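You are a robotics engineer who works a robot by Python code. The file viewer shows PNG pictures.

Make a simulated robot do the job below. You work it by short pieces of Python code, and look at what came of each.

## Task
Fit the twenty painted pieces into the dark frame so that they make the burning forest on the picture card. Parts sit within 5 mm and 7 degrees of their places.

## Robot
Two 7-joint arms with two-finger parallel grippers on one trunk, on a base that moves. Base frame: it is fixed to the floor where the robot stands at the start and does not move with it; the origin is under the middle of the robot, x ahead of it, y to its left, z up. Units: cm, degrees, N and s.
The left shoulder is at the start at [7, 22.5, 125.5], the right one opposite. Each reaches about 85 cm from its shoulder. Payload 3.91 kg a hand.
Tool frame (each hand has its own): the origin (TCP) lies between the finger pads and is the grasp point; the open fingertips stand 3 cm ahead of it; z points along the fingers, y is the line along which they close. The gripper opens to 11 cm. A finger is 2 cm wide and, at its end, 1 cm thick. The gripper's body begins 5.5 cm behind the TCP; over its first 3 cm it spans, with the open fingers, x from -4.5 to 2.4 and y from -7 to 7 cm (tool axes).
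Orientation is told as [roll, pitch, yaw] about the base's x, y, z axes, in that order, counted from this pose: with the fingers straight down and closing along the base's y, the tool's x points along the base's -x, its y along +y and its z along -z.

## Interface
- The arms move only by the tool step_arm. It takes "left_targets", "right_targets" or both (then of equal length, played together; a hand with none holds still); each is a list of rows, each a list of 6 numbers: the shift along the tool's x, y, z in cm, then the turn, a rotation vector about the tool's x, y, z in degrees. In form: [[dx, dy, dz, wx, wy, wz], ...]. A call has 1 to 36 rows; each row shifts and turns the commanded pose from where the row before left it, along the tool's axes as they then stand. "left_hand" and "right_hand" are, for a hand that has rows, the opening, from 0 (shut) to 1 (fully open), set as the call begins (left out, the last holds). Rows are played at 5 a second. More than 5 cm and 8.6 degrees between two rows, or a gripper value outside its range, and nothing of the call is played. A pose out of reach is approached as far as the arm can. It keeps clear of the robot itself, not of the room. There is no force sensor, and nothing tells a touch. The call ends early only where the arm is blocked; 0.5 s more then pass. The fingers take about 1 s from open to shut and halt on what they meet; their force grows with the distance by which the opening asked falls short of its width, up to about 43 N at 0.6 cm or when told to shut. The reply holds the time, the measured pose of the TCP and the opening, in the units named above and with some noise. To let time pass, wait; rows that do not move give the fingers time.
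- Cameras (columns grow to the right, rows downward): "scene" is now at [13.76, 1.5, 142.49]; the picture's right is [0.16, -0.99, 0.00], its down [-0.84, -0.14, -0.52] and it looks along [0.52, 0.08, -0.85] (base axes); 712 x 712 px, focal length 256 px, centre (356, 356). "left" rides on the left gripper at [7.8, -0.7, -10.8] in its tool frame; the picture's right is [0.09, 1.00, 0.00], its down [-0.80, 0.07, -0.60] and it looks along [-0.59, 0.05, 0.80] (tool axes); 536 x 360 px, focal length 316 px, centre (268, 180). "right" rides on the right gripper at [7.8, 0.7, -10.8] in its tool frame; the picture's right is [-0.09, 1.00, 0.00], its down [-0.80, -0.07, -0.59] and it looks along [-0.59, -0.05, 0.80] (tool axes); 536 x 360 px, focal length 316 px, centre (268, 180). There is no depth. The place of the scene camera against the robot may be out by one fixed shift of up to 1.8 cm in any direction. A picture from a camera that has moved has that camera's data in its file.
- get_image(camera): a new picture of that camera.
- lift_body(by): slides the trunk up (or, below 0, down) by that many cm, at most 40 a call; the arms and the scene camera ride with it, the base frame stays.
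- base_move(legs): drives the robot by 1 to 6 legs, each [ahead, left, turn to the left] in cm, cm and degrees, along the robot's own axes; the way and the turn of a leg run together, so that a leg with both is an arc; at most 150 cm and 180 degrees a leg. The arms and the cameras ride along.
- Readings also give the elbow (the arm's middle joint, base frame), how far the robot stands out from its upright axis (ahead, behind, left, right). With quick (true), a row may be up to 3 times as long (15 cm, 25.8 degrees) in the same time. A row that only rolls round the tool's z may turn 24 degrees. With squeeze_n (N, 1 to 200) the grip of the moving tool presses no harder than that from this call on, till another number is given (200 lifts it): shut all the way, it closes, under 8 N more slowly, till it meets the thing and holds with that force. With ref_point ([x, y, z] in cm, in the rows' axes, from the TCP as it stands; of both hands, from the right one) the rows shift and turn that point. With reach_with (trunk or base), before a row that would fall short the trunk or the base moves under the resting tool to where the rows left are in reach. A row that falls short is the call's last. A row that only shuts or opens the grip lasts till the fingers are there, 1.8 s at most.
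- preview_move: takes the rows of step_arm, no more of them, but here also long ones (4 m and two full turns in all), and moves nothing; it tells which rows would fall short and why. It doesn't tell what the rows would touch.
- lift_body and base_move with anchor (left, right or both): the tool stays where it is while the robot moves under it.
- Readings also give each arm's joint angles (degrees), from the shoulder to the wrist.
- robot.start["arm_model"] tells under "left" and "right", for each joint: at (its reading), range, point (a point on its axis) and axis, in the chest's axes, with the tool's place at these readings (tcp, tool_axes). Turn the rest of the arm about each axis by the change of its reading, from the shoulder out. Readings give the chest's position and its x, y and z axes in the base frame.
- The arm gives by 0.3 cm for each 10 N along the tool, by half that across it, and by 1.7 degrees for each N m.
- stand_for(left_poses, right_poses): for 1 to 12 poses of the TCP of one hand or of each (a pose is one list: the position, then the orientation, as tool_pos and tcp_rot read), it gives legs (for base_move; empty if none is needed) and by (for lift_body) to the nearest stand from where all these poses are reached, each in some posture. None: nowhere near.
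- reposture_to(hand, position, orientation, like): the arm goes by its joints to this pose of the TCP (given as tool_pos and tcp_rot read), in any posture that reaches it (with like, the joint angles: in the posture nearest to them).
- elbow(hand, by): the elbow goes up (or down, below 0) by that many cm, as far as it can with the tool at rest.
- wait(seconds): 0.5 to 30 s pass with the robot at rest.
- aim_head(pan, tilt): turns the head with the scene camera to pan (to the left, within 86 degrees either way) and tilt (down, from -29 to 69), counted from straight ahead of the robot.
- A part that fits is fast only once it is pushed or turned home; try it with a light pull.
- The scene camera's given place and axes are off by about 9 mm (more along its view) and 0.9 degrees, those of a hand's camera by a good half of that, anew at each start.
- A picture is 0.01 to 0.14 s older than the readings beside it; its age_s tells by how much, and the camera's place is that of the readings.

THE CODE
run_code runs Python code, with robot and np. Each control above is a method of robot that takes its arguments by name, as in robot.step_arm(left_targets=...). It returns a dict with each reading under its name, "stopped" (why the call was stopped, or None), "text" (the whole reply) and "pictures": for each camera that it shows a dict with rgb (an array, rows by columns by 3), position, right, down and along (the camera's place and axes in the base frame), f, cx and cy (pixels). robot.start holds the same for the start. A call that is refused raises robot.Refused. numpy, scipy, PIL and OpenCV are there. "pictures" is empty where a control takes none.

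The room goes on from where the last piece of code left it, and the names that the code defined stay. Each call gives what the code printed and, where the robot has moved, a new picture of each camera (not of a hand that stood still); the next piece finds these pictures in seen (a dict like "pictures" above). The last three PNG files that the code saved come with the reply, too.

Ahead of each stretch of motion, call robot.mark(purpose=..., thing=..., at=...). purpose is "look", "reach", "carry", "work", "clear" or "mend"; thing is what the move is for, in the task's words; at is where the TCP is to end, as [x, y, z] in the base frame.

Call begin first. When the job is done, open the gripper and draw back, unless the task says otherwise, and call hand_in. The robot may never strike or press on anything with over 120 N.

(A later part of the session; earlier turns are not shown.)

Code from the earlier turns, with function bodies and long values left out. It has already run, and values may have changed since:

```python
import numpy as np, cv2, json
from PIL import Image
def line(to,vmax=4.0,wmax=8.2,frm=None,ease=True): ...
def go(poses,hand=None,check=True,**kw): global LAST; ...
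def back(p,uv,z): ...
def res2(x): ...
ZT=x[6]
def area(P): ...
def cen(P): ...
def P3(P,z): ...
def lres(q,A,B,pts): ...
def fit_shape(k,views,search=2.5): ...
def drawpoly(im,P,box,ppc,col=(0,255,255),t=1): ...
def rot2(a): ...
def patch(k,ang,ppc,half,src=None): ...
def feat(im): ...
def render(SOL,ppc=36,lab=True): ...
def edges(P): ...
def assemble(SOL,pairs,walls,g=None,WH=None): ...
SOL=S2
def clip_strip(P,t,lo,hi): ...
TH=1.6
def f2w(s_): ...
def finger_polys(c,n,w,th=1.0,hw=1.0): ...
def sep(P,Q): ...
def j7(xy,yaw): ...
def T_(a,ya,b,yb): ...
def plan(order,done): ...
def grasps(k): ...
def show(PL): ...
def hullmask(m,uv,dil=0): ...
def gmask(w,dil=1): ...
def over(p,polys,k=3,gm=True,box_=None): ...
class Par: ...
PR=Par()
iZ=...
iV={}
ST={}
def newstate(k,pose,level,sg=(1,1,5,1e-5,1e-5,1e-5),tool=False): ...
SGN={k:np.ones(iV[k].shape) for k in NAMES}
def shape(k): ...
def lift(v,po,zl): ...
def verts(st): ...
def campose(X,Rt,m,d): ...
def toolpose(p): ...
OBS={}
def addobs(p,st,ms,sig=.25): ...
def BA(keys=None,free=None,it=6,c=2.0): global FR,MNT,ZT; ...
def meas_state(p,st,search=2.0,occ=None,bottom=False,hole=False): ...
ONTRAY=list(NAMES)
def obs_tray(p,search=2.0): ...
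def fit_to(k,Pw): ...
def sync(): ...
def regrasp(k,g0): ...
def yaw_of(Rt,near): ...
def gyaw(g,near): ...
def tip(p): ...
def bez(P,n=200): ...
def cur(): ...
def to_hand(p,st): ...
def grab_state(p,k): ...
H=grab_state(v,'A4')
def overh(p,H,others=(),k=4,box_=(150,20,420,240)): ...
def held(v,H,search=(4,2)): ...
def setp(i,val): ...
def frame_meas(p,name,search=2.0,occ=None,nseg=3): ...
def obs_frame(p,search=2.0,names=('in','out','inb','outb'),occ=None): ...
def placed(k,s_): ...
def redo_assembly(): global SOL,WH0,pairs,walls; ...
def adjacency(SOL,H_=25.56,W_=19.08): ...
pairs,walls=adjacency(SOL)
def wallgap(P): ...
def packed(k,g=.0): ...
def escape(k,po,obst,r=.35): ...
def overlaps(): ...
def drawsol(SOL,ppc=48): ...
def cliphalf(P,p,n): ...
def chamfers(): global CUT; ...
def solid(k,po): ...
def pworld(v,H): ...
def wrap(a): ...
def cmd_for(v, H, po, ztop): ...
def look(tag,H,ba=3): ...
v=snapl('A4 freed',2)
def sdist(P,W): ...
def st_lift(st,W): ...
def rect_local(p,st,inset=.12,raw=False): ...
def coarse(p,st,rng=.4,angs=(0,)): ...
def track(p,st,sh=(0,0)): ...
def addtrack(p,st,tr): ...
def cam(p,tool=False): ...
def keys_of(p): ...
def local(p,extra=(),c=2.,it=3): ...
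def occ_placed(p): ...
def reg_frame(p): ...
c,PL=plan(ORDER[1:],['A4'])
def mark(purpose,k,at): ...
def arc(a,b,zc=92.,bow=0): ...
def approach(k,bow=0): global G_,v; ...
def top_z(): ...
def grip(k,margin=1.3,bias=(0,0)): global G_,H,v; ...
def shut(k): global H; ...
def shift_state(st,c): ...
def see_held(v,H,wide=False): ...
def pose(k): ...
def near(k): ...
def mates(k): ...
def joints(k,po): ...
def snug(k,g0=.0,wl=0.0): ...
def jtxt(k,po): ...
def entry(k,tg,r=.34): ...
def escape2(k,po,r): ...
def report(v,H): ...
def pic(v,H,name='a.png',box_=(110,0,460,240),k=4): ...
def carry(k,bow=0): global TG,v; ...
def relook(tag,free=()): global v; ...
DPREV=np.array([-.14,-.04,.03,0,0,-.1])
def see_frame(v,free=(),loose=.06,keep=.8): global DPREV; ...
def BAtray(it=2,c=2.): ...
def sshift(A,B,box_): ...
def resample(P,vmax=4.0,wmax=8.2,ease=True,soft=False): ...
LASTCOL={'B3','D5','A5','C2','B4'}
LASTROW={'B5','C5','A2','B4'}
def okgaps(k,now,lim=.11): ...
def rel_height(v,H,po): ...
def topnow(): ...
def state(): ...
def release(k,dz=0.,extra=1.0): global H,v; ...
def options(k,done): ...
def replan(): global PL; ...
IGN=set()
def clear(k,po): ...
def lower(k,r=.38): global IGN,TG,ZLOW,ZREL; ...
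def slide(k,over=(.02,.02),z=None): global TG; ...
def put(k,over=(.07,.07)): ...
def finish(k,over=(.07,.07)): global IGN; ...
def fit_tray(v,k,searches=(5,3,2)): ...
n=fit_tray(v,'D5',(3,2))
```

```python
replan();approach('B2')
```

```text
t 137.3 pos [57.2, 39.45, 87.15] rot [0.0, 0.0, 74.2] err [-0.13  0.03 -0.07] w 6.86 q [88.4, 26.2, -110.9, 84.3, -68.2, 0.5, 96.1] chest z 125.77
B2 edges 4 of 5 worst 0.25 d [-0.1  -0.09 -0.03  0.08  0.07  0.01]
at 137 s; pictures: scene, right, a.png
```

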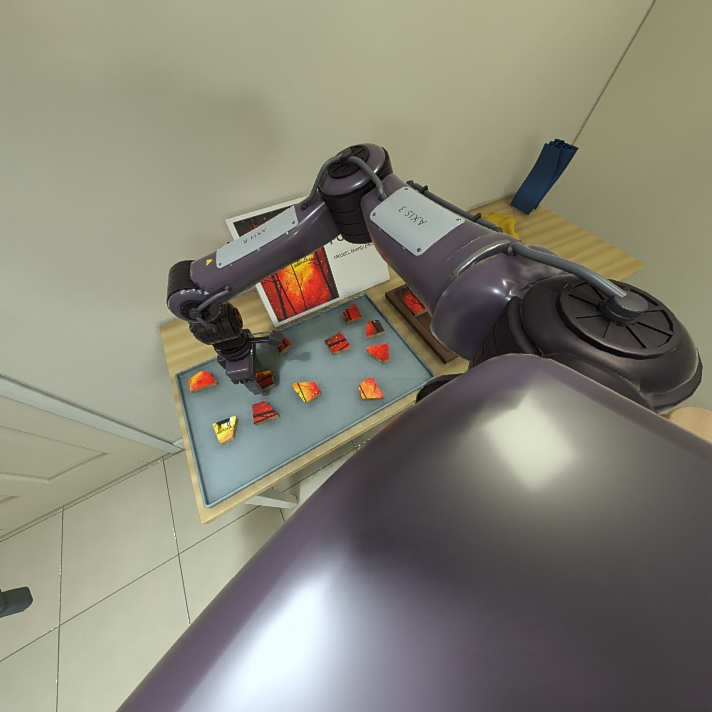

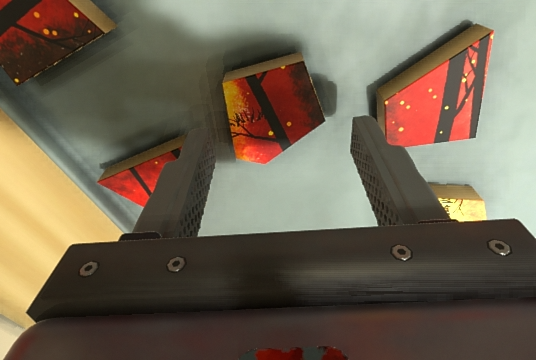

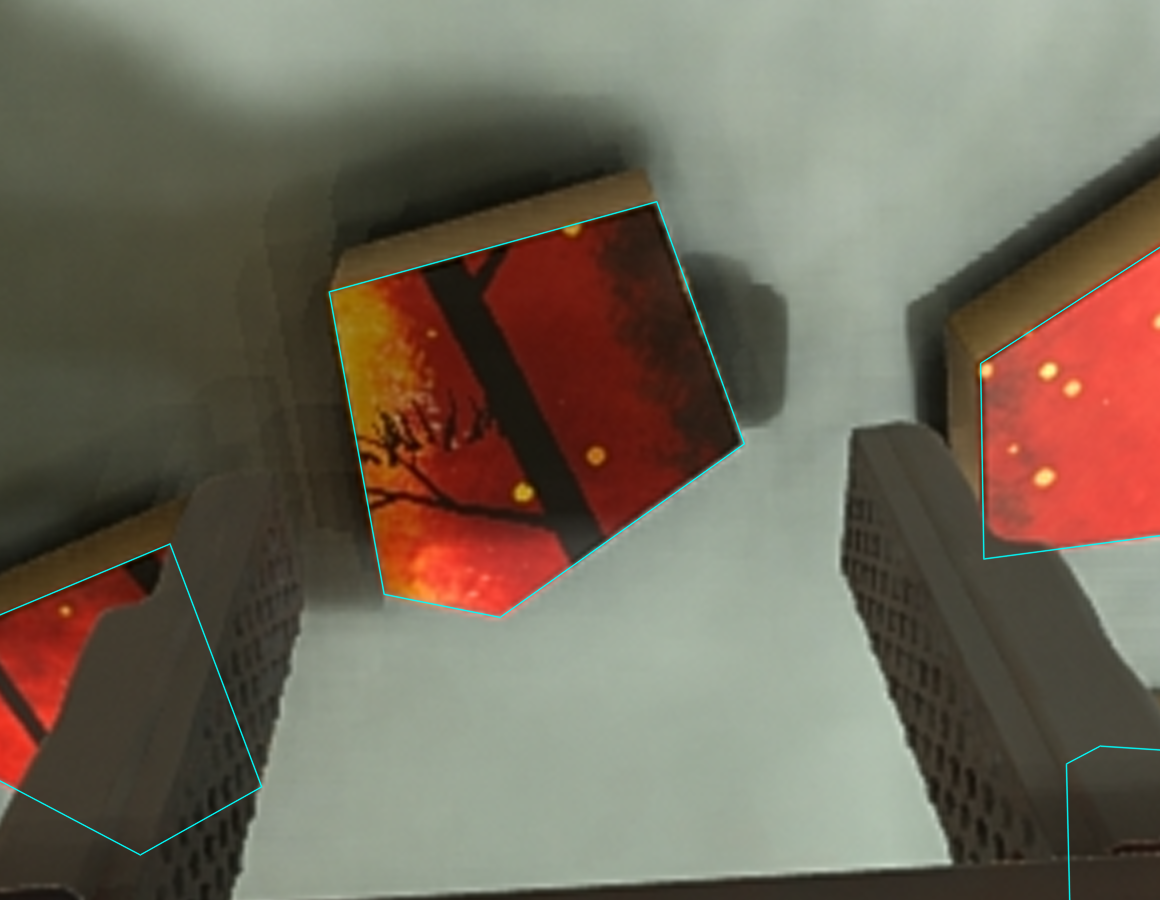

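```python
def do(k,nxt=None,**kw):
    grip(k,**kw);carry(k);ok=put(k);state()
    if ok and nxt:
        import shutil;shutil.copy('a.png','b.png');replan();approach(nxt)
    return ok
do('B2','C1')
```

```text
t 138.4 pos [57.25, 39.17, 84.79] rot [0.0, 0.1, 74.2] err [-0.19 -0.06 -0.04] w 6.56 q [85.8, 25.7, -111.8, 82.2, -66.1, -0.7, 94.7] chest z 125.77
B2 edges 4 of 5 worst 0.23 d [-0.12 -0.12 -0.    0.01  0.09  0.  ]
grip error [-0.08 -0.13  0.05 -0.22]
t 140.0 pos [57.18, 39.18, 84.73] rot [0.1, 0.1, 74.2] err [-0.26 -0.05 -0.1 ] w 5.19 q [85.8, 25.6, -111.7, 82.1, -66.2, -0.6, 94.7] chest z 125.77
width 5.19 expected 5.28
target [ 53.88 -24.84  88.63] packed [ 53.93 -24.84  88.7 ] entry clear 0.25 E [-0.    0.02] right [ 0.01 -0.  ]
t 145.5 pos [53.3, -24.83, 88.03] rot [-0.2, -0.3, 162.4] err [-0.26 -0.07  0.04] w 5.19 q [80.6, 99.5, -107.6, 66.5, -65.8, 12.0, -81.5] chest z 125.57
   in hand (np.float32(0.95014656), np.float64(-0.041666666666666664), np.float64(-0.08333333333333333), np.float64(0.0))
   seen {'E': (22, 0.09), 'B1': (44, 0.07), 'D3': (56, 0.08), 'D5': (27, 0.06)} moved {'E': [0.0, 0.04, -0.04]} frame [0.1 0.3 0.1] d [-0.03 -0.06 -0.14  0.1   0.03  0.09]
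   B2 above [ 53.54 -24.61  88.07] top 85.22..85.31 tips 84.89 clear 0.22 | E [0.38 0.36] right [0.27 0.22] | hand [ -0.18  -0.33 -74.42  -2.63   0.21  -0.16]
lower by [ 0.07  0.04 -2.17  0.54] entry clear 0.28 aim [ 53.61 -24.57  88.61] z 83.1 83.1
t 147.0 pos [53.58, -24.79, 85.82] rot [-0.1, -0.3, 162.9] err [-0.05 -0.06 -0.  ] w 5.19 q [78.6, 97.1, -111.0, 65.0, -60.8, 14.6, -79.9] chest z 125.57
   seen {'E': (27, 0.12), 'B1': (42, 0.05), 'D3': (41, 0.07)} moved {} frame [0.1 0.1 0.2] d [-0.15 -0.03 -0.06  0.26  0.06  0.07]
   B2 low [ 53.69 -24.53  88.55] top 83.09..83.18 tips 82.76 clear 0.23 | E [0.23 0.24] right [0.33 0.31] | hand [ -0.18  -0.33 -74.42  -2.63   0.19  -0.16]
slide by [ 0.24 -0.36 -0.04  0.09] extra [ 0.07 -0.07]
t 147.9 pos [53.72, -24.93, 85.71] rot [-0.1, 0.0, 163.5] err [-0.16  0.16 -0.08] w 5.19 q [78.3, 96.6, -111.2, 64.2, -60.2, 15.0, -80.4] chest z 125.57
   seen {'E': (27, 0.12), 'B1': (46, 0.06), 'D3': (48, 0.07)} moved {'E': [0.03, -0.01, 0.37]} frame [0.  0.1 0.2] d [-0.09 -0.14 -0.05  0.17  0.12 -0.04]
   B2 slid [ 53.9  -24.8   89.04] top 83.01..83.07 tips 82.66 clear 0.02 | E [0.02 0.04] right [0.05 0.06] | hand [ -0.18  -0.33 -74.42  -2.63   0.18  -0.14]
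t 149.0 pos [53.77, -24.93, 85.74] rot [-0.1, -0.1, 163.5] err [-0.11  0.16 -0.05] w 6.2 q [78.3, 96.6, -111.1, 64.1, -60.4, 15.0, -80.5] chest z 125.57
   seen {'E': (30, 0.09), 'B1': (46, 0.04), 'D3': (48, 0.07)} moved {} frame [0.1 0.1 0.2] d [-0.09 -0.15 -0.03  0.14  0.11  0.01]
   B2 laid [ 53.88 -24.78  88.69] match 0.94 shift on release [-0.02  0.01 -0.35] dz,tilt [ 0.01 -0.06  0.28] | E [0.04 0.04] right [0.07 0.06]
B3 vs packed [-0.01  0.32 -0.09] C4 [0.25 0.24] D5 [0.08 0.08] far [ 0.01 -0.01] left [0.15 0.17]
E vs packed [-0.01  0.02 -0.11] A4 [-0.01 -0.  ] B1 [-0.02  0.02] B2 [0.04 0.04] right [0.03 0.01]
B1 vs packed [-0.1   0.03 -0.85] D2 [0.09 0.07] D3 [0.05 0.03] E [ 0.01 -0.02]
D3 vs packed [-0.13  0.1  -0.69] D5 [0.03 0.  ] B1 [0.03 0.05] C4 [0.07 0.06] D2 [0.15 0.11]
D5 vs packed [-0.12  0.14 -0.27] B3 [0.08 0.08] D3 [0.   0.03] left [0.36 0.32]
B2 vs packed [-0.05  0.06 -0.01] E [0.04 0.04] right [0.07 0.06]
t 154.5 pos [50.21, 50.18, 87.06] rot [0.0, 0.1, -173.7] err [-0.05 -0.1  -0.16] w 6.78 q [89.7, 6.7, -113.1, 78.6, -67.1, 3.9, -1.6] chest z 125.52
C1 edges 5 of 5 worst 0.15 d [0.13 0.05 0.05 0.02 0.01 0.03]
at 154 s; pictures: scene, right, b.png, a.png
```

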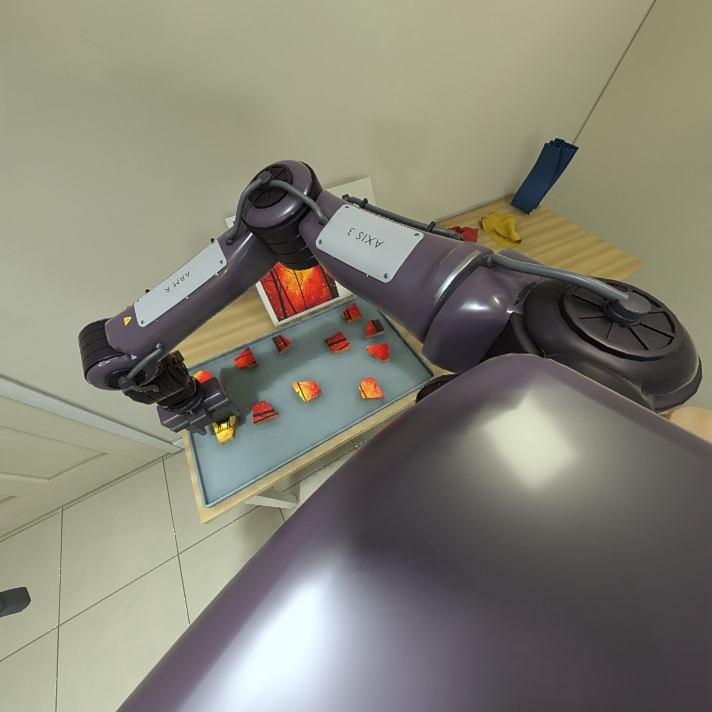

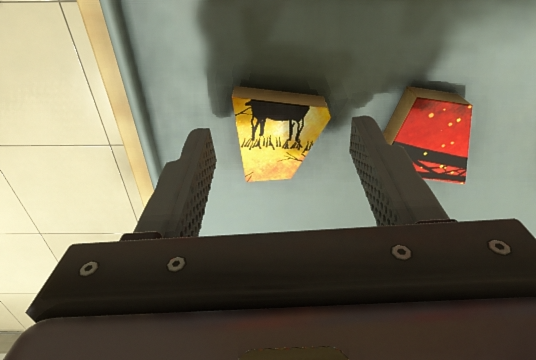

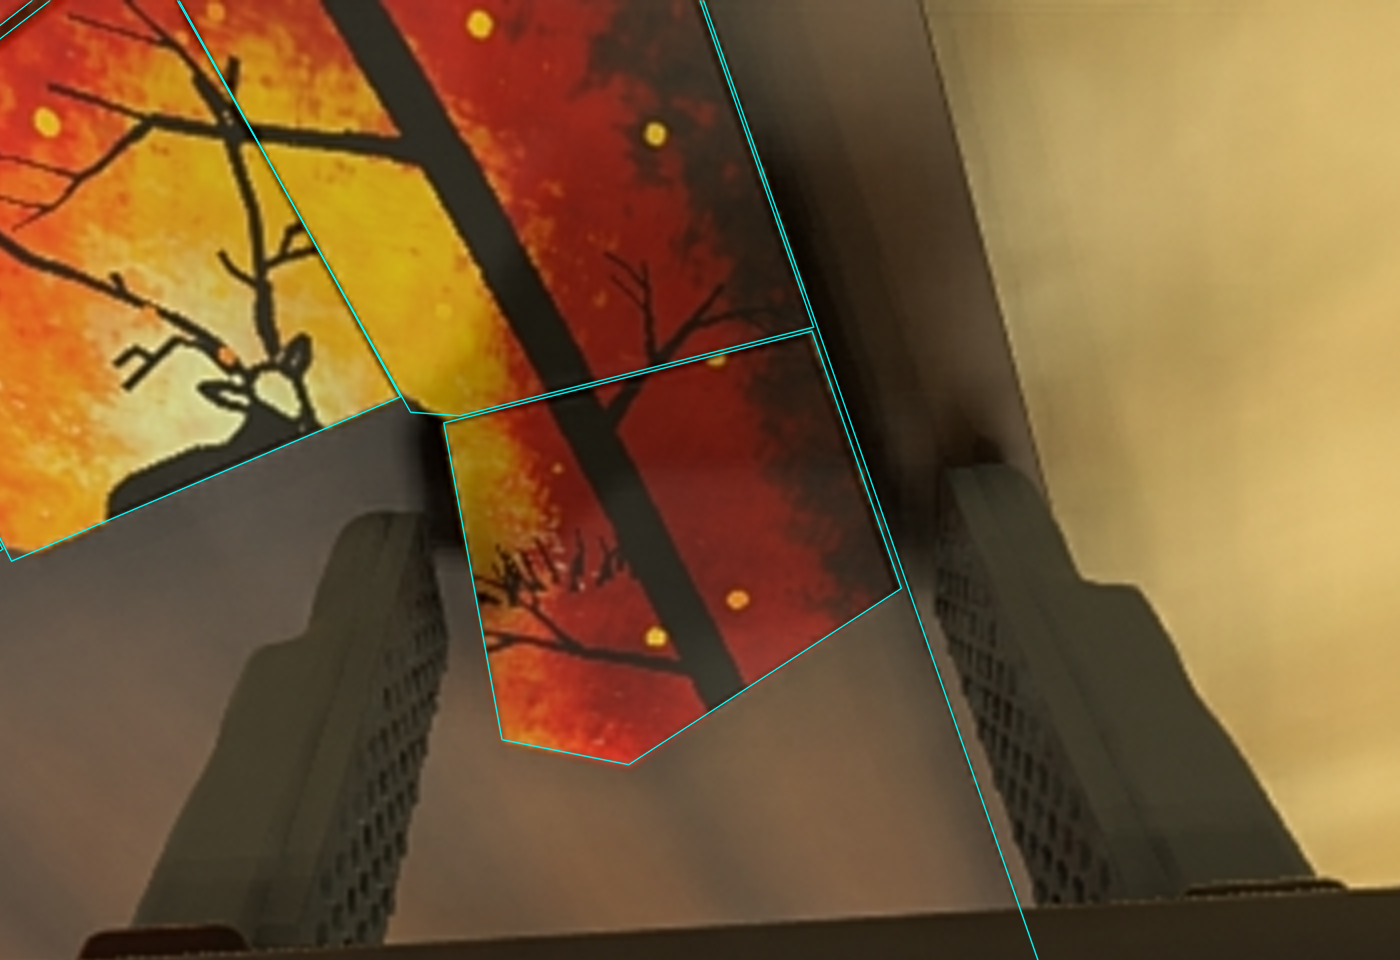

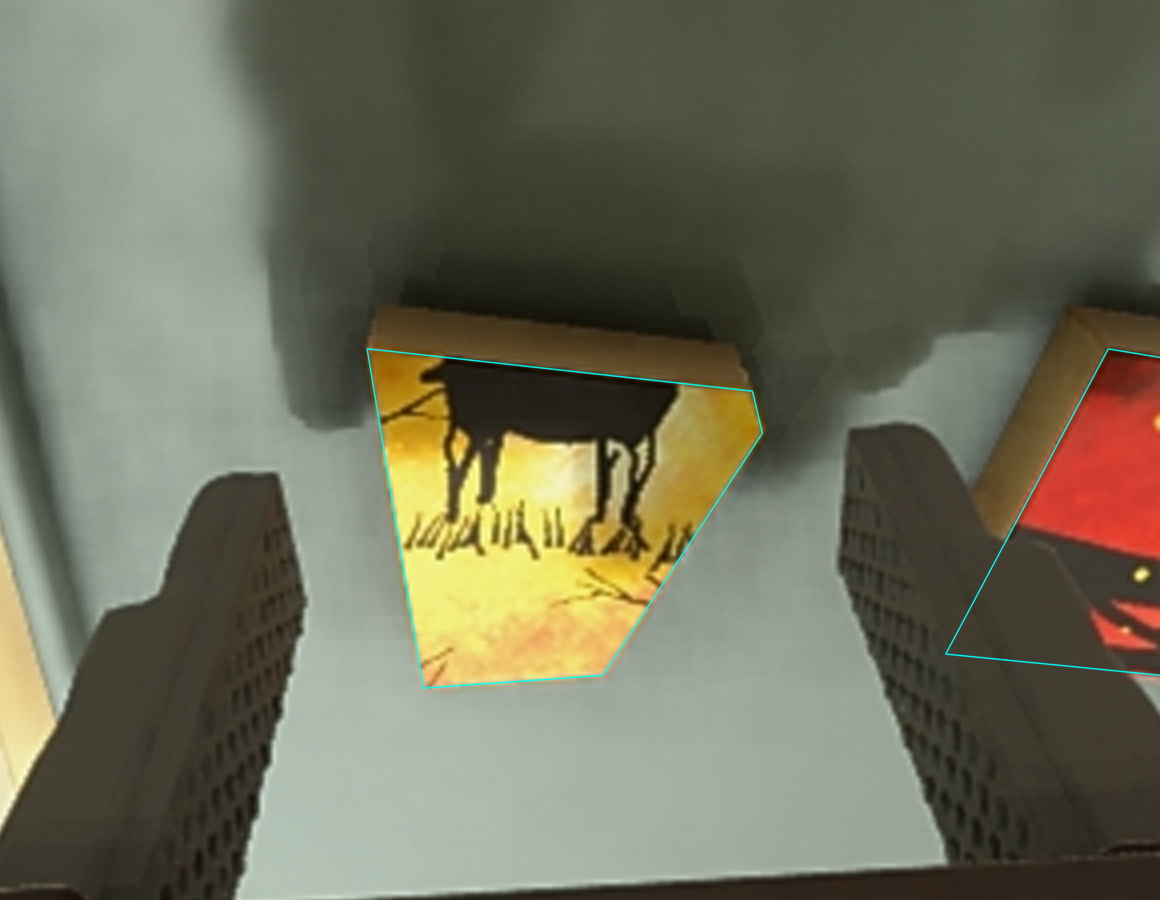

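```python
def entry(k,tg,r=.36):
    best=None
    for rr in(.36,.5,.65):
        c,d=escape2(k,tg,rr)
        if best is None or c>best[0]+.02: best=(c,d)
        if best[0]>=.22: break
    return tg+np.r_[best[1],0],best[0]
do('C1','C3')
```

```text
t 155.7 pos [49.97, 50.08, 84.77] rot [0.2, 0.0, -173.8] err [ 0.03 -0.03 -0.08] w 6.5 q [87.1, 6.1, -114.5, 77.0, -65.2, 2.4, -2.3] chest z 125.52
C1 edges 5 of 5 worst 0.22 d [ 0.03 -0.12 -0.08  0.02 -0.04  0.07]
grip error [-0.03 -0.11 -0.04 -0.2 ]
t 157.2 pos [49.89, 50.07, 84.87] rot [0.1, 0.0, -173.6] err [-0.05 -0.04  0.02] w 5.1 q [87.2, 6.1, -114.4, 77.1, -65.3, 2.4, -2.4] chest z 125.53
width 5.1 expected 5.16
target [ 54.55 -20.38   7.44] packed [ 54.67 -20.45   7.81] entry clear 0.29 B1 [-0.    0.04] B2 [ 0.03 -0.  ]
t 162.9 pos [55.1, -20.39, 88.0] rot [-0.2, -0.1, -166.4] err [-0.18 -0.13  0.11] w 5.1 q [87.4, 98.7, -110.8, 72.9, -67.7, 7.3, -106.2] chest z 125.64
   in hand (np.float32(0.9534105), np.float64(0.08333333333333333), np.float64(-0.041666666666666664), np.float64(0.0))
   seen {'E': (42, 0.08), 'B1': (39, 0.08), 'D3': (32, 0.05), 'D5': (33, 0.07), 'B2': (7, 0.14)} moved {} frame [0.2 0.  0.2 0.2 0.1 0.2] d [ 0.06  0.11 -0.06  0.08  0.   -0.02]
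   C1 above [ 54.34 -19.88   7.11] top 85.35..85.39 tips 84.94 clear 0.22 | B1 [0.21 0.23] B2 [0.47 0.42] | hand [  0.71  -0.57 173.53  -2.57  -0.11  -0.09]
lower by [-0.08 -0.12 -1.68  0.3 ] entry clear 0.29 aim [ 54.25 -20.     7.41] z 83.69 83.69
t 164.5 pos [54.93, -20.35, 86.26] rot [-0.3, -0.1, -166.0] err [-0.27  0.03  0.05] w 5.1 q [85.7, 97.5, -113.2, 72.3, -63.9, 8.8, -105.6] chest z 125.65
   seen {'E': (45, 0.06), 'B1': (42, 0.07), 'D3': (41, 0.07), 'D5': (34, 0.07), 'B2': (13, 0.09)} moved {} frame [0.3 0.1 0.2 0.2 0.  0.2] d [ 0.    0.02  0.02 -0.02  0.05 -0.01]
   C1 low [ 54.1  -19.93   7.53] top 83.69..83.73 tips 83.28 clear 0.31 | B1 [0.43 0.49] B2 [0.34 0.31] | hand [  0.71  -0.57 173.55  -2.57  -0.11  -0.08]
slide by [ 0.57 -0.54 -0.02 -0.07] extra [ 0.13 -0.1 ]
t 165.5 pos [55.48, -20.74, 86.26] rot [-0.3, -0.2, -165.9] err [-0.28  0.17  0.07] w 5.1 q [85.2, 96.0, -113.3, 69.7, -63.7, 10.1, -106.4] chest z 125.83
   seen {'E': (46, 0.05), 'B1': (42, 0.07), 'D3': (46, 0.06), 'D5': (34, 0.08), 'B2': (15, 0.08)} moved {} frame [0.3 0.1 0.2 0.1 0.1 0.2] d [ 0.   -0.06  0.01  0.    0.05 -0.08]
   C1 slid [ 54.64 -20.41   7.58] top 83.68..83.73 tips 83.27 clear -0.07 | B1 [-0.07 -0.03] B2 [0.06 0.05] | hand [  0.71  -0.57 173.56  -2.57  -0.1   -0.1 ]
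t 166.7 pos [55.53, -20.75, 86.27] rot [0.1, 0.1, -166.3] err [-0.23  0.16  0.08] w 6.09 q [85.2, 96.1, -113.3, 69.9, -63.3, 9.8, -105.9] chest z 125.83
   seen {'E': (44, 0.04), 'B1': (46, 0.07), 'D3': (48, 0.06), 'D5': (34, 0.07), 'B2': (22, 0.06)} moved {} frame [0.3 0.1 0.2 0.  0.1 0.2] d [ 0.01 -0.09 -0.02  0.11  0.14 -0.08]
   C1 laid [ 54.44 -20.38   7.72] match 0.95 shift on release [-0.2   0.03  0.14] dz,tilt [ 0.03 -0.11  0.04] | B1 [0.12 0.19] B2 [0.03 0.02]
E vs packed [-0.03 -0.01 -0.22] A4 [0.02 0.01] B1 [0.01 0.04] B2 [0.03 0.03] right [ 0.   -0.02]
B1 vs packed [-0.07  0.02 -0.76] D2 [0.06 0.05] D3 [0.06 0.03] C1 [0.2  0.12] E [0.04 0.01]
D3 vs packed [-0.11  0.1  -0.49] D5 [ 0.01 -0.  ] B1 [0.03 0.06] C4 [0.05 0.05] D2 [0.13 0.1 ]
D5 vs packed [-0.13  0.12 -0.3 ] B3 [0.08 0.08] D3 [-0.    0.01] left [0.38 0.34]
B2 vs packed [-0.06  0.02 -0.17] E [0.03 0.03] C1 [0.02 0.03] right [0.03 0.02]
C1 vs packed [-0.23  0.07 -0.08] B1 [0.12 0.19] B2 [0.03 0.02]
t 171.1 pos [49.58, 29.7, 87.17] rot [-0.1, 0.0, -167.9] err [-0.14 -0.14 -0.05] w 6.79 q [85.0, 47.5, -107.5, 111.6, -71.2, -10.8, -17.5] chest z 125.39
C3 edges 5 of 5 worst 0.26 d [ 0.07  0.04 -0.06 -0.03  0.08 -0.24]
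at 171 s; pictures: scene, right, b.png, a.png
```

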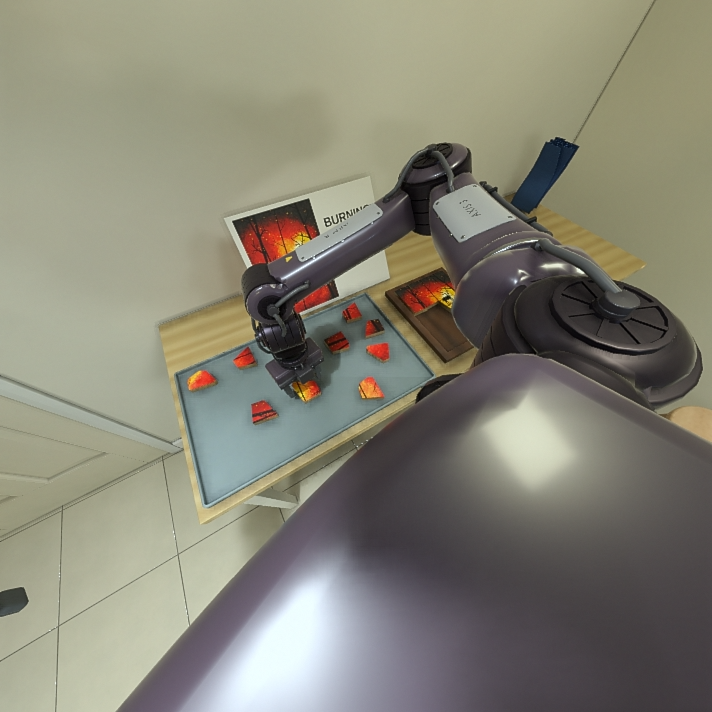

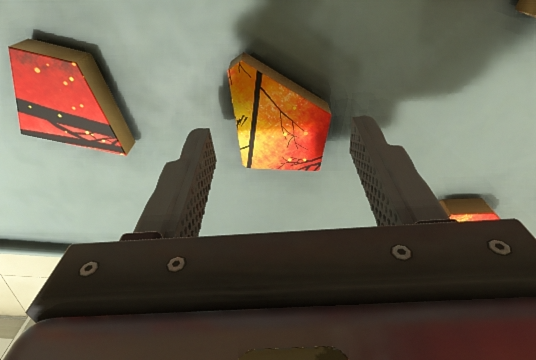

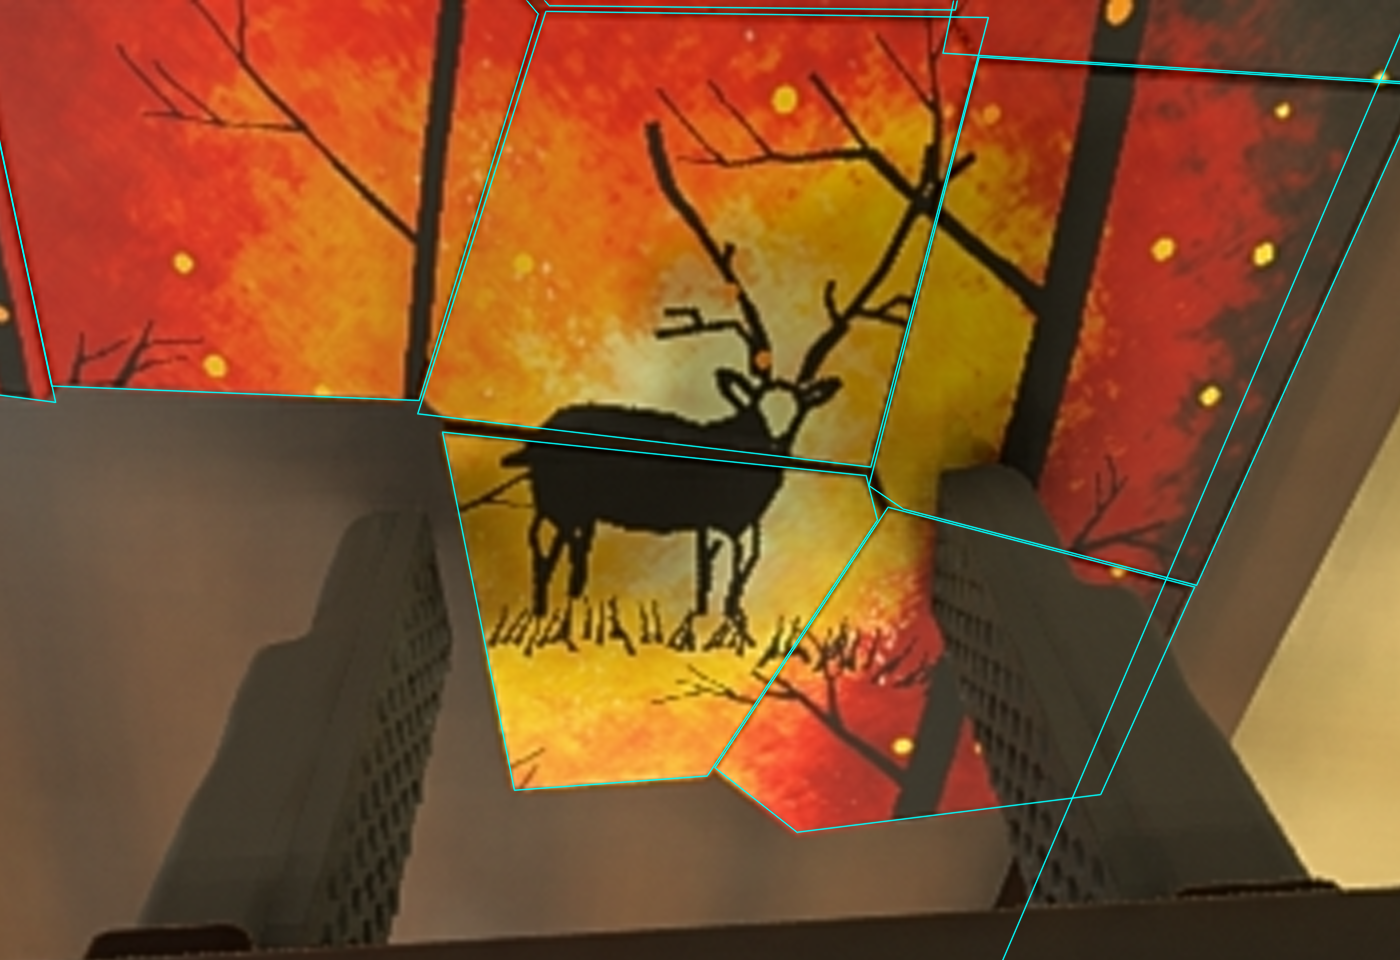

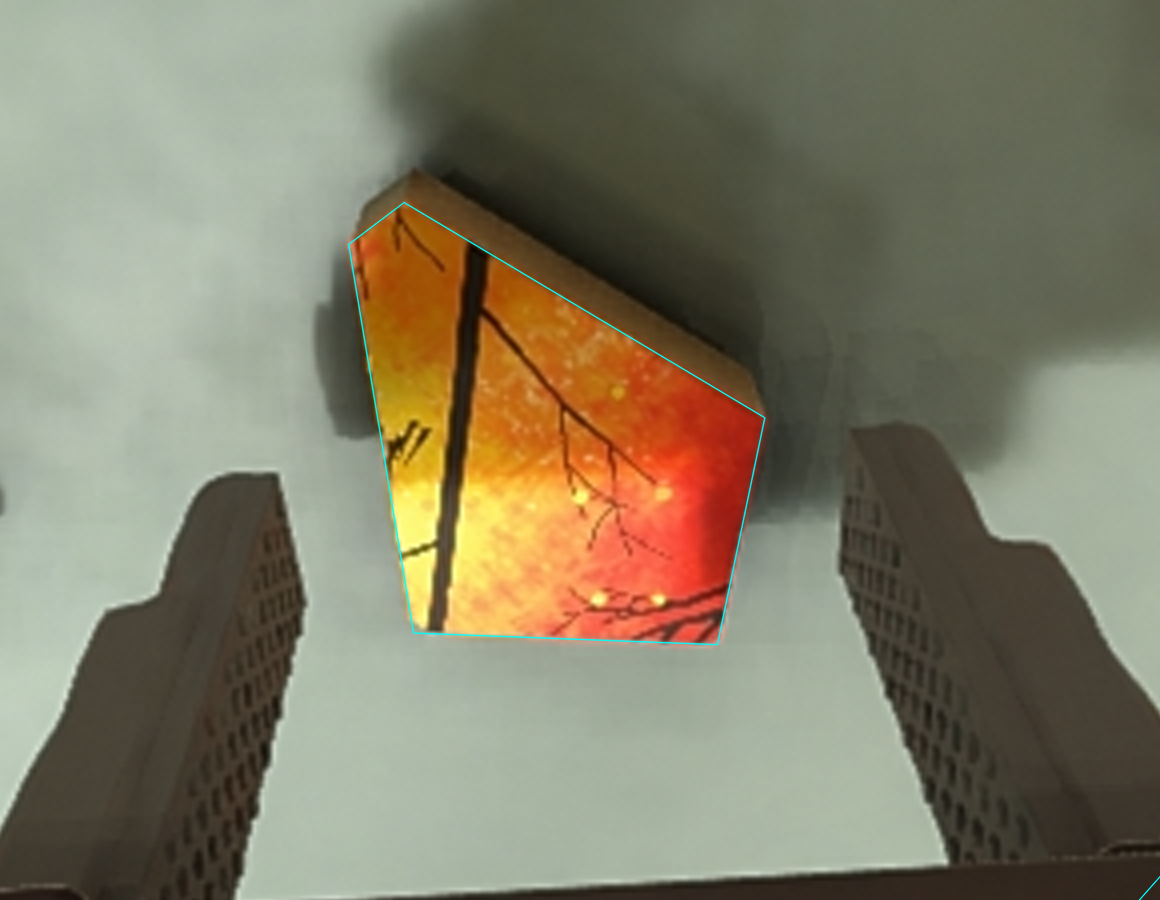

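```python
def slide(k,over=(.02,.02),z=None,back=.08):
    global TG
    TG=snug(k,.02);pk=packed(k)+[-.09,.06,0]
    ex=np.array([np.clip(pk[0]-TG[0],0,.15)+over[0],-np.clip(TG[1]-pk[1],0,.12)-over[1]])
    to=cmd_for(v,H,TG+np.r_[ex,0],ZREL if z is None else z);a=cur();print('slide by',to-a,'extra',ex)
    mark('work',k,to);e=to+[-back,back,0,0]
    if a[2]-to[2]>.15: b=np.r_[to[:2],a[2],to[3]];go(list(line(b,.25))+[b,e])
    else: go(list(line(to,.25))+[to,e])
    return relook('slid',near(k))
do('C3','A5')
```

```text
t 172.2 pos [49.53, 29.4, 84.7] rot [0.0, -0.1, -167.9] err [-0.15 -0.29 -0.14] w 6.52 q [82.3, 46.9, -108.7, 109.3, -68.4, -12.8, -19.6] chest z 125.39
C3 edges 5 of 5 worst 0.17 d [ 0.08  0.07  0.05 -0.07  0.11 -0.2 ]
grip error [-0.   -0.12  0.01 -0.09]
t 173.8 pos [49.55, 29.49, 84.86] rot [-0.1, -0.3, -167.8] err [-0.13 -0.2   0.02] w 5.13 q [82.3, 47.0, -108.6, 109.2, -68.5, -12.6, -19.6] chest z 125.39
width 5.13 expected 5.21
target [  54.16  -16.01 -177.77] packed [  54.28  -16.08 -177.28] entry clear 0.28 D3 [-0.    0.02] C1 [-0.  0.]
t 180.2 pos [53.1, -15.37, 87.87] rot [-0.1, 0.1, 13.9] err [-0.27 -0.07 -0.08] w 5.13 q [81.2, 103.5, -104.4, 88.1, -67.0, 2.6, 82.8] chest z 125.23
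   in hand (np.float32(0.9685606), np.float64(0.08333333333333333), np.float64(-0.08333333333333333), np.float64(0.0))
   seen {'A4': (12, 0.12), 'E': (45, 0.06), 'D3': (36, 0.06), 'D5': (20, 0.07), 'B2': (52, 0.05), 'C1': (23, 0.07)} moved {} frame [0.3 0.  0.4 0.3 0.  0.1 0.  0. ] d [-0.23  0.03  0.03 -0.02  0.04 -0.02]
   C3 above [  53.27  -15.64 -177.95] top 85.23..85.31 tips 84.90 clear 0.58 | D3 [0.85 0.86] C1 [0.6  0.58] | hand [  0.32  -0.37 168.16  -2.63  -0.44  -0.13]
lower by [ 0.43 -0.19 -1.64  0.2 ] entry clear 0.28 aim [  53.7   -15.83 -177.76] z 83.64 83.64
t 181.2 pos [53.55, -15.68, 86.38] rot [-0.1, 0.1, 13.9] err [-0.25 -0.19  0.06] w 5.13 q [79.9, 101.2, -106.6, 85.6, -63.6, 3.7, 82.9] chest z 125.24
   seen {'E': (42, 0.05), 'D3': (31, 0.06), 'B2': (54, 0.06), 'C1': (20, 0.06)} moved {} frame [0.2 0.  0.3 0.1 0.  0.2 0.  0.1] d [-0.2   0.09 -0.12  0.01 -0.01 -0.01]
   C3 low [  53.75  -15.88 -177.95] top 83.60..83.67 tips 83.26 clear 0.23 | D3 [0.4  0.41] C1 [0.25 0.23] | hand [  0.32  -0.37 168.16  -2.63  -0.42  -0.13]
slide by [ 0.51 -0.21 -0.    0.18] extra [ 0.12 -0.09]
t 182.6 pos [53.97, -15.78, 86.27] rot [-0.2, 0.0, 14.4] err [-0.26 -0.16 -0.05] w 5.13 q [79.7, 100.6, -106.4, 84.7, -63.7, 4.0, 82.2] chest z 125.23
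   seen {'E': (45, 0.06), 'D3': (28, 0.06), 'D5': (11, 0.05), 'B2': (54, 0.05), 'C1': (21, 0.06)} moved {'D5': [0.04, 0.06, 0.12], 'C1': [0.1, -0.04, -0.22]} frame [0.3 0.1 0.3 0.1 0.  0.2 0.1 0. ] d [-0.32  0.03 -0.01  0.02  0.08 -0.01]
   C3 slid [  54.06  -16.04 -177.45] top 83.60..83.68 tips 83.26 clear 0.04 | D3 [0.1  0.15] C1 [0.04 0.1 ] | hand [  0.32  -0.38 168.17  -2.63  -0.43  -0.11]
slide by [ 0.15 -0.04 -0.   -0.4 ] extra [ 0.05 -0.02]
t 183.4 pos [53.83, -15.64, 86.26] rot [-0.3, 0.2, 13.8] err [-0.48 -0.06 -0.05] w 5.13 q [79.7, 100.2, -106.4, 84.4, -63.7, 3.9, 83.0] chest z 125.24
   seen {'E': (44, 0.05), 'D3': (28, 0.05), 'B2': (52, 0.05), 'C1': (21, 0.06)} moved {'C1': [0.03, 0.02, -0.42]} frame [0.2 0.1 0.2 0.1 0.  0.2 0.1 0.1] d [-0.1  -0.05 -0.    0.05  0.01 -0.02]
   C3 slid [  54.12  -15.99 -178.05] top 83.58..83.68 tips 83.26 clear 0.07 | D3 [0.07 0.08] C1 [0.07 0.11] | hand [  0.32  -0.38 168.17  -2.63  -0.42  -0.13]
t 184.6 pos [54.12, -15.57, 86.32] rot [-0.1, -0.1, 13.7] err [-0.19  0.01  0.01] w 6.12 q [79.7, 100.3, -106.4, 84.6, -63.5, 4.2, 83.0] chest z 125.24
   seen {'E': (39, 0.04), 'D3': (39, 0.04), 'D5': (16, 0.06), 'B2': (50, 0.05), 'C1': (20, 0.04)} moved {'D5': [0.04, 0.08, 0.0], 'C1': [0.01, -0.05, 0.08]} frame [0.3 0.1 0.2 0.  0.  0.2 0.  0.1] d [-0.3   0.03 -0.05  0.06  0.07 -0.  ]
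   C3 laid [  54.09  -15.91 -178.24] match 0.96 shift on release [-0.04  0.09 -0.18] dz,tilt [ 0.04 -0.05 -0.14] | D3 [0.11 0.11] C1 [0.23 0.24]
B1 vs packed [-0.08  0.02 -0.45] D2 [0.05 0.06] D3 [0.07 0.07] C1 [0.01 0.01] E [0.03 0.03]
D3 vs packed [-0.07  0.11 -0.63] D5 [0.15 0.12] B1 [0.07 0.07] C3 [0.11 0.11] C4 [0.02 0.01] D2 [0.11 0.07]
D5 vs packed [-0.04  0.27 -0.24] B3 [0.02 0.02] D3 [0.12 0.15] left [0.24 0.2 ]
B2 vs packed [-0.07 -0.04 -0.27] E [0.04 0.02] C1 [0.02 0.06] right [-0.02 -0.05]
C1 vs packed [-0.09 -0.01 -0.62] C3 [0.24 0.23] B1 [0.01 0.01] B2 [0.06 0.02]
C3 vs packed [-0.19  0.18 -0.96] D3 [0.11 0.11] C1 [0.23 0.24]
t 187.3 pos [66.42, 7.99, 87.21] rot [-0.3, 0.3, -5.2] err [-0.13 -0.11 -0.01] w 6.43 q [82.2, 66.1, -101.9, 79.2, -70.9, 0.2, 130.3] chest z 125.48
A5 edges 4 of 4 worst 0.16 d [-0.23  0.07 -0.02  0.   -0.03  0.15]
at 187 s; pictures: scene, right, b.png, a.png
```

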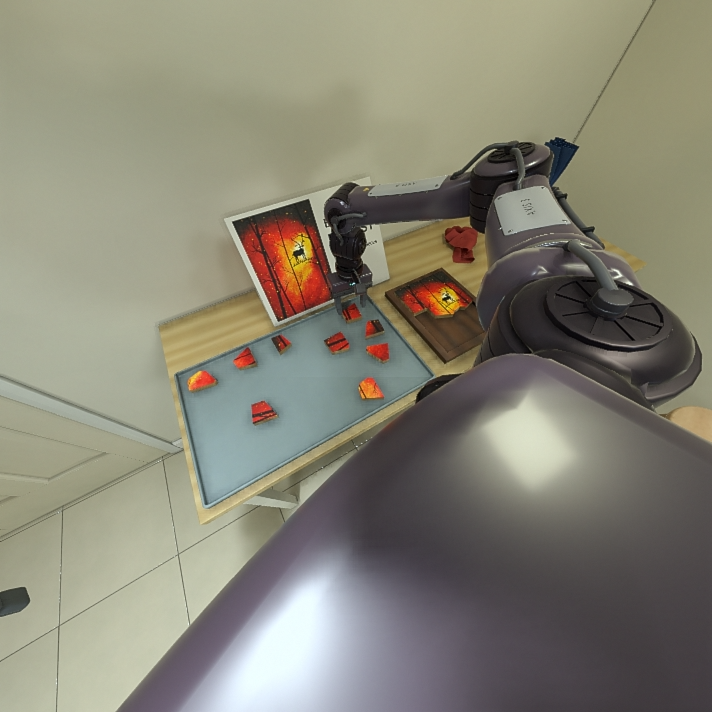

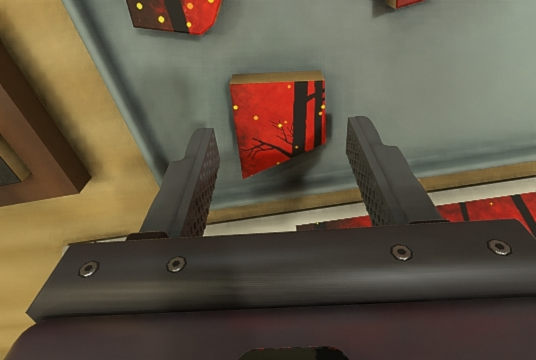

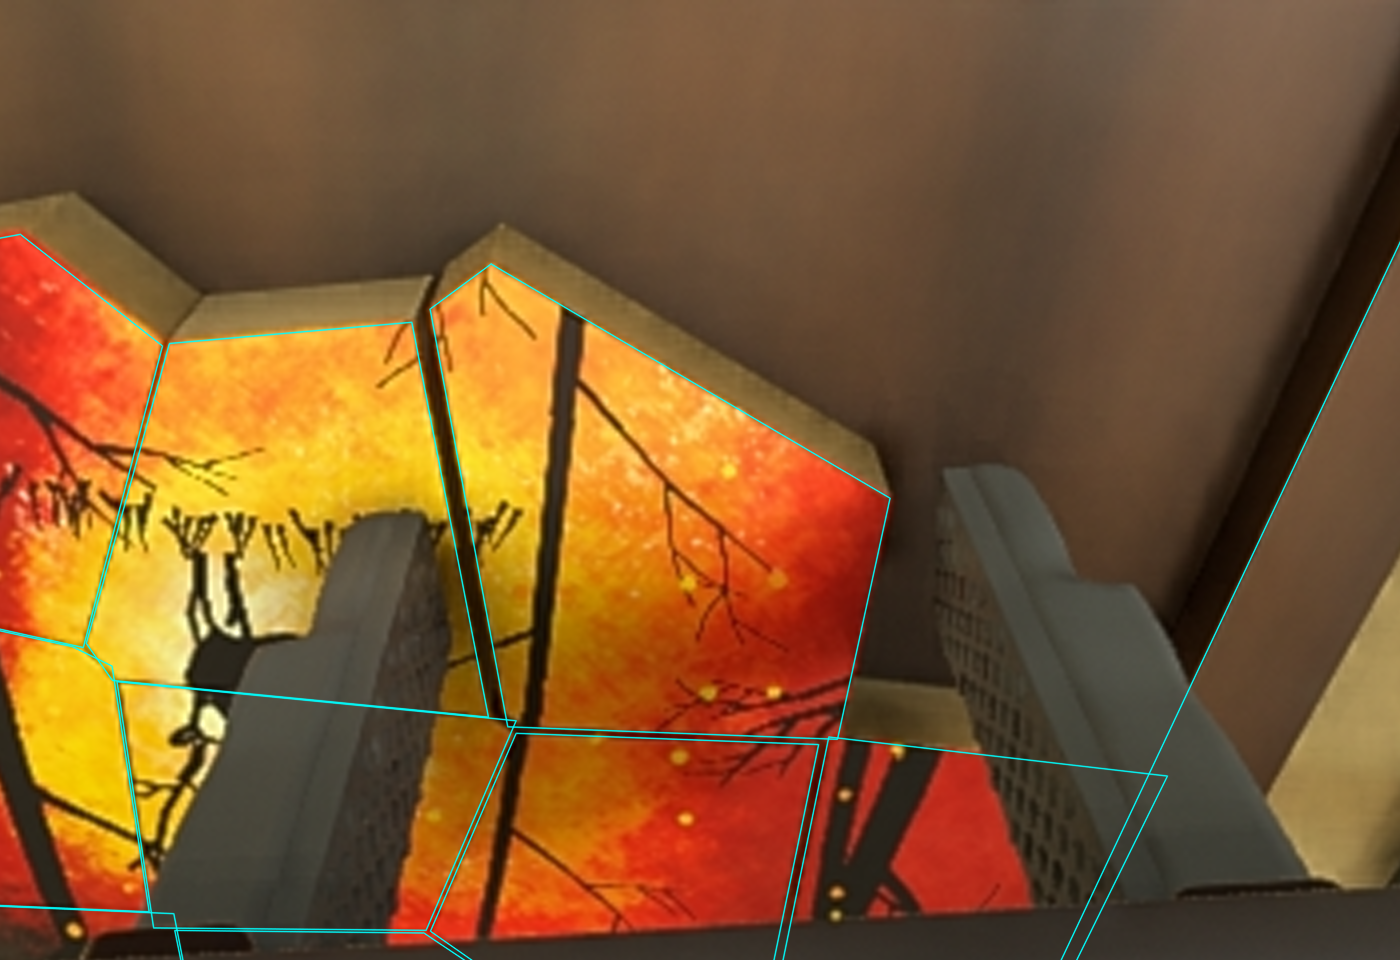

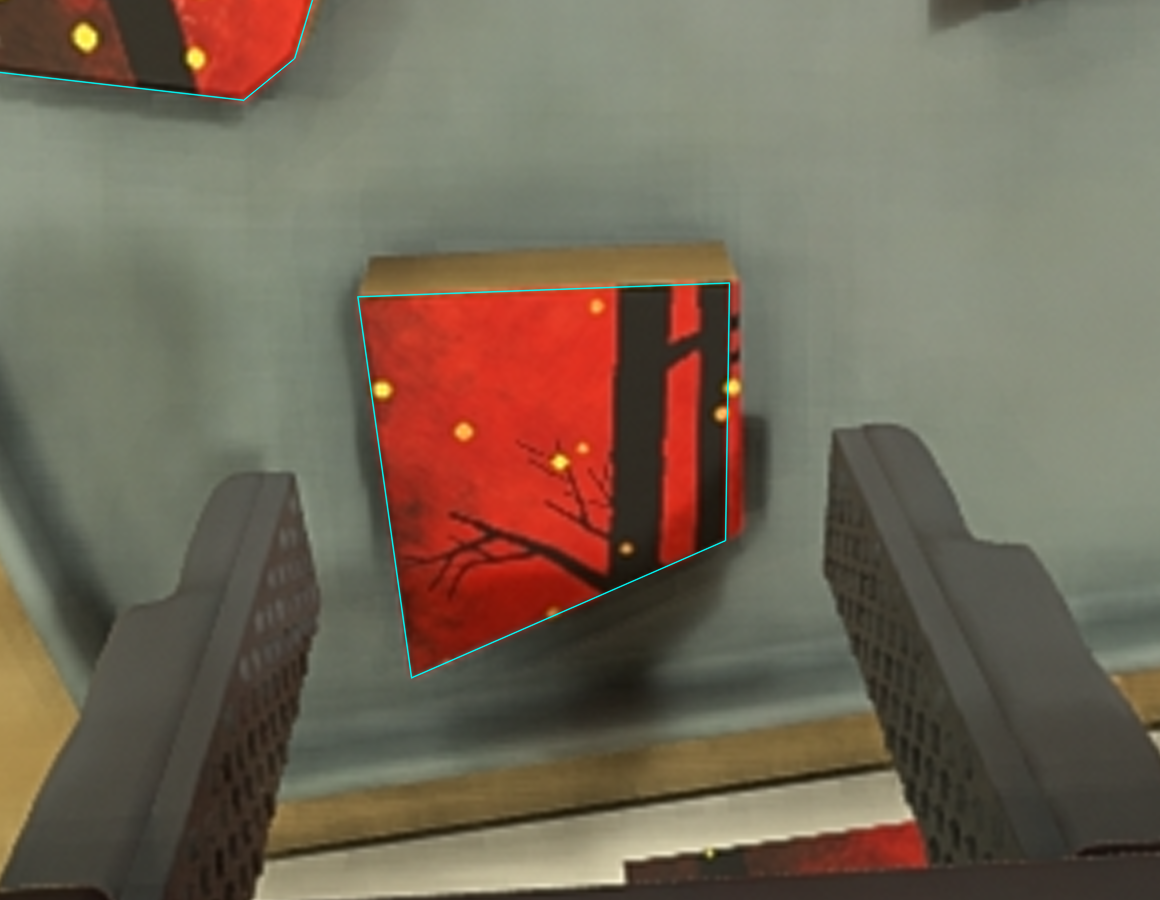

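```python
def reshape(k,clicks,box_=(140,10),kk=4):
    global pairs,walls
    q=cam(v);Pw=back(q,np.array(clicks,float)/kk+box_,ZT)[:,:2]
    if area(Pw)<0: Pw=Pw[::-1]
    old=verts(ST[k])[:,:2];po=pose(k)
    if len(Pw)==len(old):
        Pw=min((np.roll(Pw,j,0) for j in range(len(Pw))),key=lambda Q:np.abs(Q-old).sum())
    L_=(Pw-po[:2])@rot2(po[2]);iV[k]=PR.add(L_,.1).reshape(-1,2);SGN[k]=np.ones(L_.shape)
    for k_ in [k_ for k_ in OBS if OBS[k_] and OBS[k_][0]['k']==k]: del OBS[k_]
    for _ in range(2): addobs(v,ST[k],meas_state(v,ST[k],1.5));BAtray(2)
    sync();print(k,[(o['e'],o['r'].round(2).tolist()) for o in OBS[(id(v),id(ST[k]))]])
    if len(Pw)!=len(old): pairs,walls=adjacency(SOL,*WH0)
    print(redo_assembly());chamfers()
    Image.fromarray(overh(v,None,[verts(ST[j]) for j in ONTRAY],4,(140,10,430,235))).save('a.png')
reshape('A5',[(358,297),(739,282),(744,533),(411,678)])
for g in grasps('A5')[0]: print({a:np.round(b,2) if a!='kind' else b for a,b in g.items()})
print(PL['A5']['g']['e'],PL['A5']['g']['kind'],PL['A5']['y1'])
```

```text
A5 [(0, [0.01, 0.0]), (1, [0.0, -0.02]), (2, [-0.02, -0.0]), (3, [-0.0, 0.0])]
(array([25.48, 19.07]), np.float64(0.021557022343104224))
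{'e': np.int64(2), 'c': array([66.16,  6.92]), 'n': array([0.95, 0.31]), 'w': np.float64(5.52), 'al': np.int64(0), 'mg': np.float64(0.7), 'off': np.float64(-0.73), 'kind': 'v', 'far': np.int64(1), 'cost': np.float64(0.62)}
{'e': np.int64(3), 'c': array([66.39,  7.96]), 'n': array([0.05, 1.  ]), 'w': np.float64(5.04), 'al': np.float64(3.16), 'mg': np.float64(0.4), 'off': np.float64(0.03), 'kind': 'e', 'far': np.int64(1), 'cost': np.float64(0.83)}
{'e': np.int64(1), 'c': array([66.39,  8.01]), 'n': array([-0.11, -0.99]), 'w': np.float64(5.04), 'al': np.float64(3.16), 'mg': np.float64(2.56), 'off': np.float64(-0.05), 'kind': 'e', 'far': np.int64(3), 'cost': np.float64(0.84)}
{'e': np.int64(1), 'c': array([67.38,  7.91]), 'n': array([-0.11, -0.99]), 'w': np.float64(5.05), 'al': np.int64(0), 'mg': np.float64(0.73), 'off': np.float64(0.95), 'kind': 'v', 'far': np.int64(3), 'cost': np.float64(0.93)}
{'e': np.int64(0), 'c': array([66.65,  7.76]), 'n': array([-0.99,  0.13]), 'w': np.float64(5.47), 'al': np.float64(25.58), 'mg': np.float64(1.35), 'off': np.float64(-0.02), 'kind': 'e', 'far': np.int64(2), 'cost': np.float64(4.57)}
{'e': np.int64(2), 'c': array([65.93,  7.69]), 'n': array([0.95, 0.31]), 'w': np.float64(5.47), 'al': np.float64(25.58), 'mg': np.float64(2.6), 'off': np.float64(0.07), 'kind': 'e', 'far': np.int64(0), 'cost': np.float64(4.58)}
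3 e -176.54136952765387
at 187 s; pictures: a.png
```

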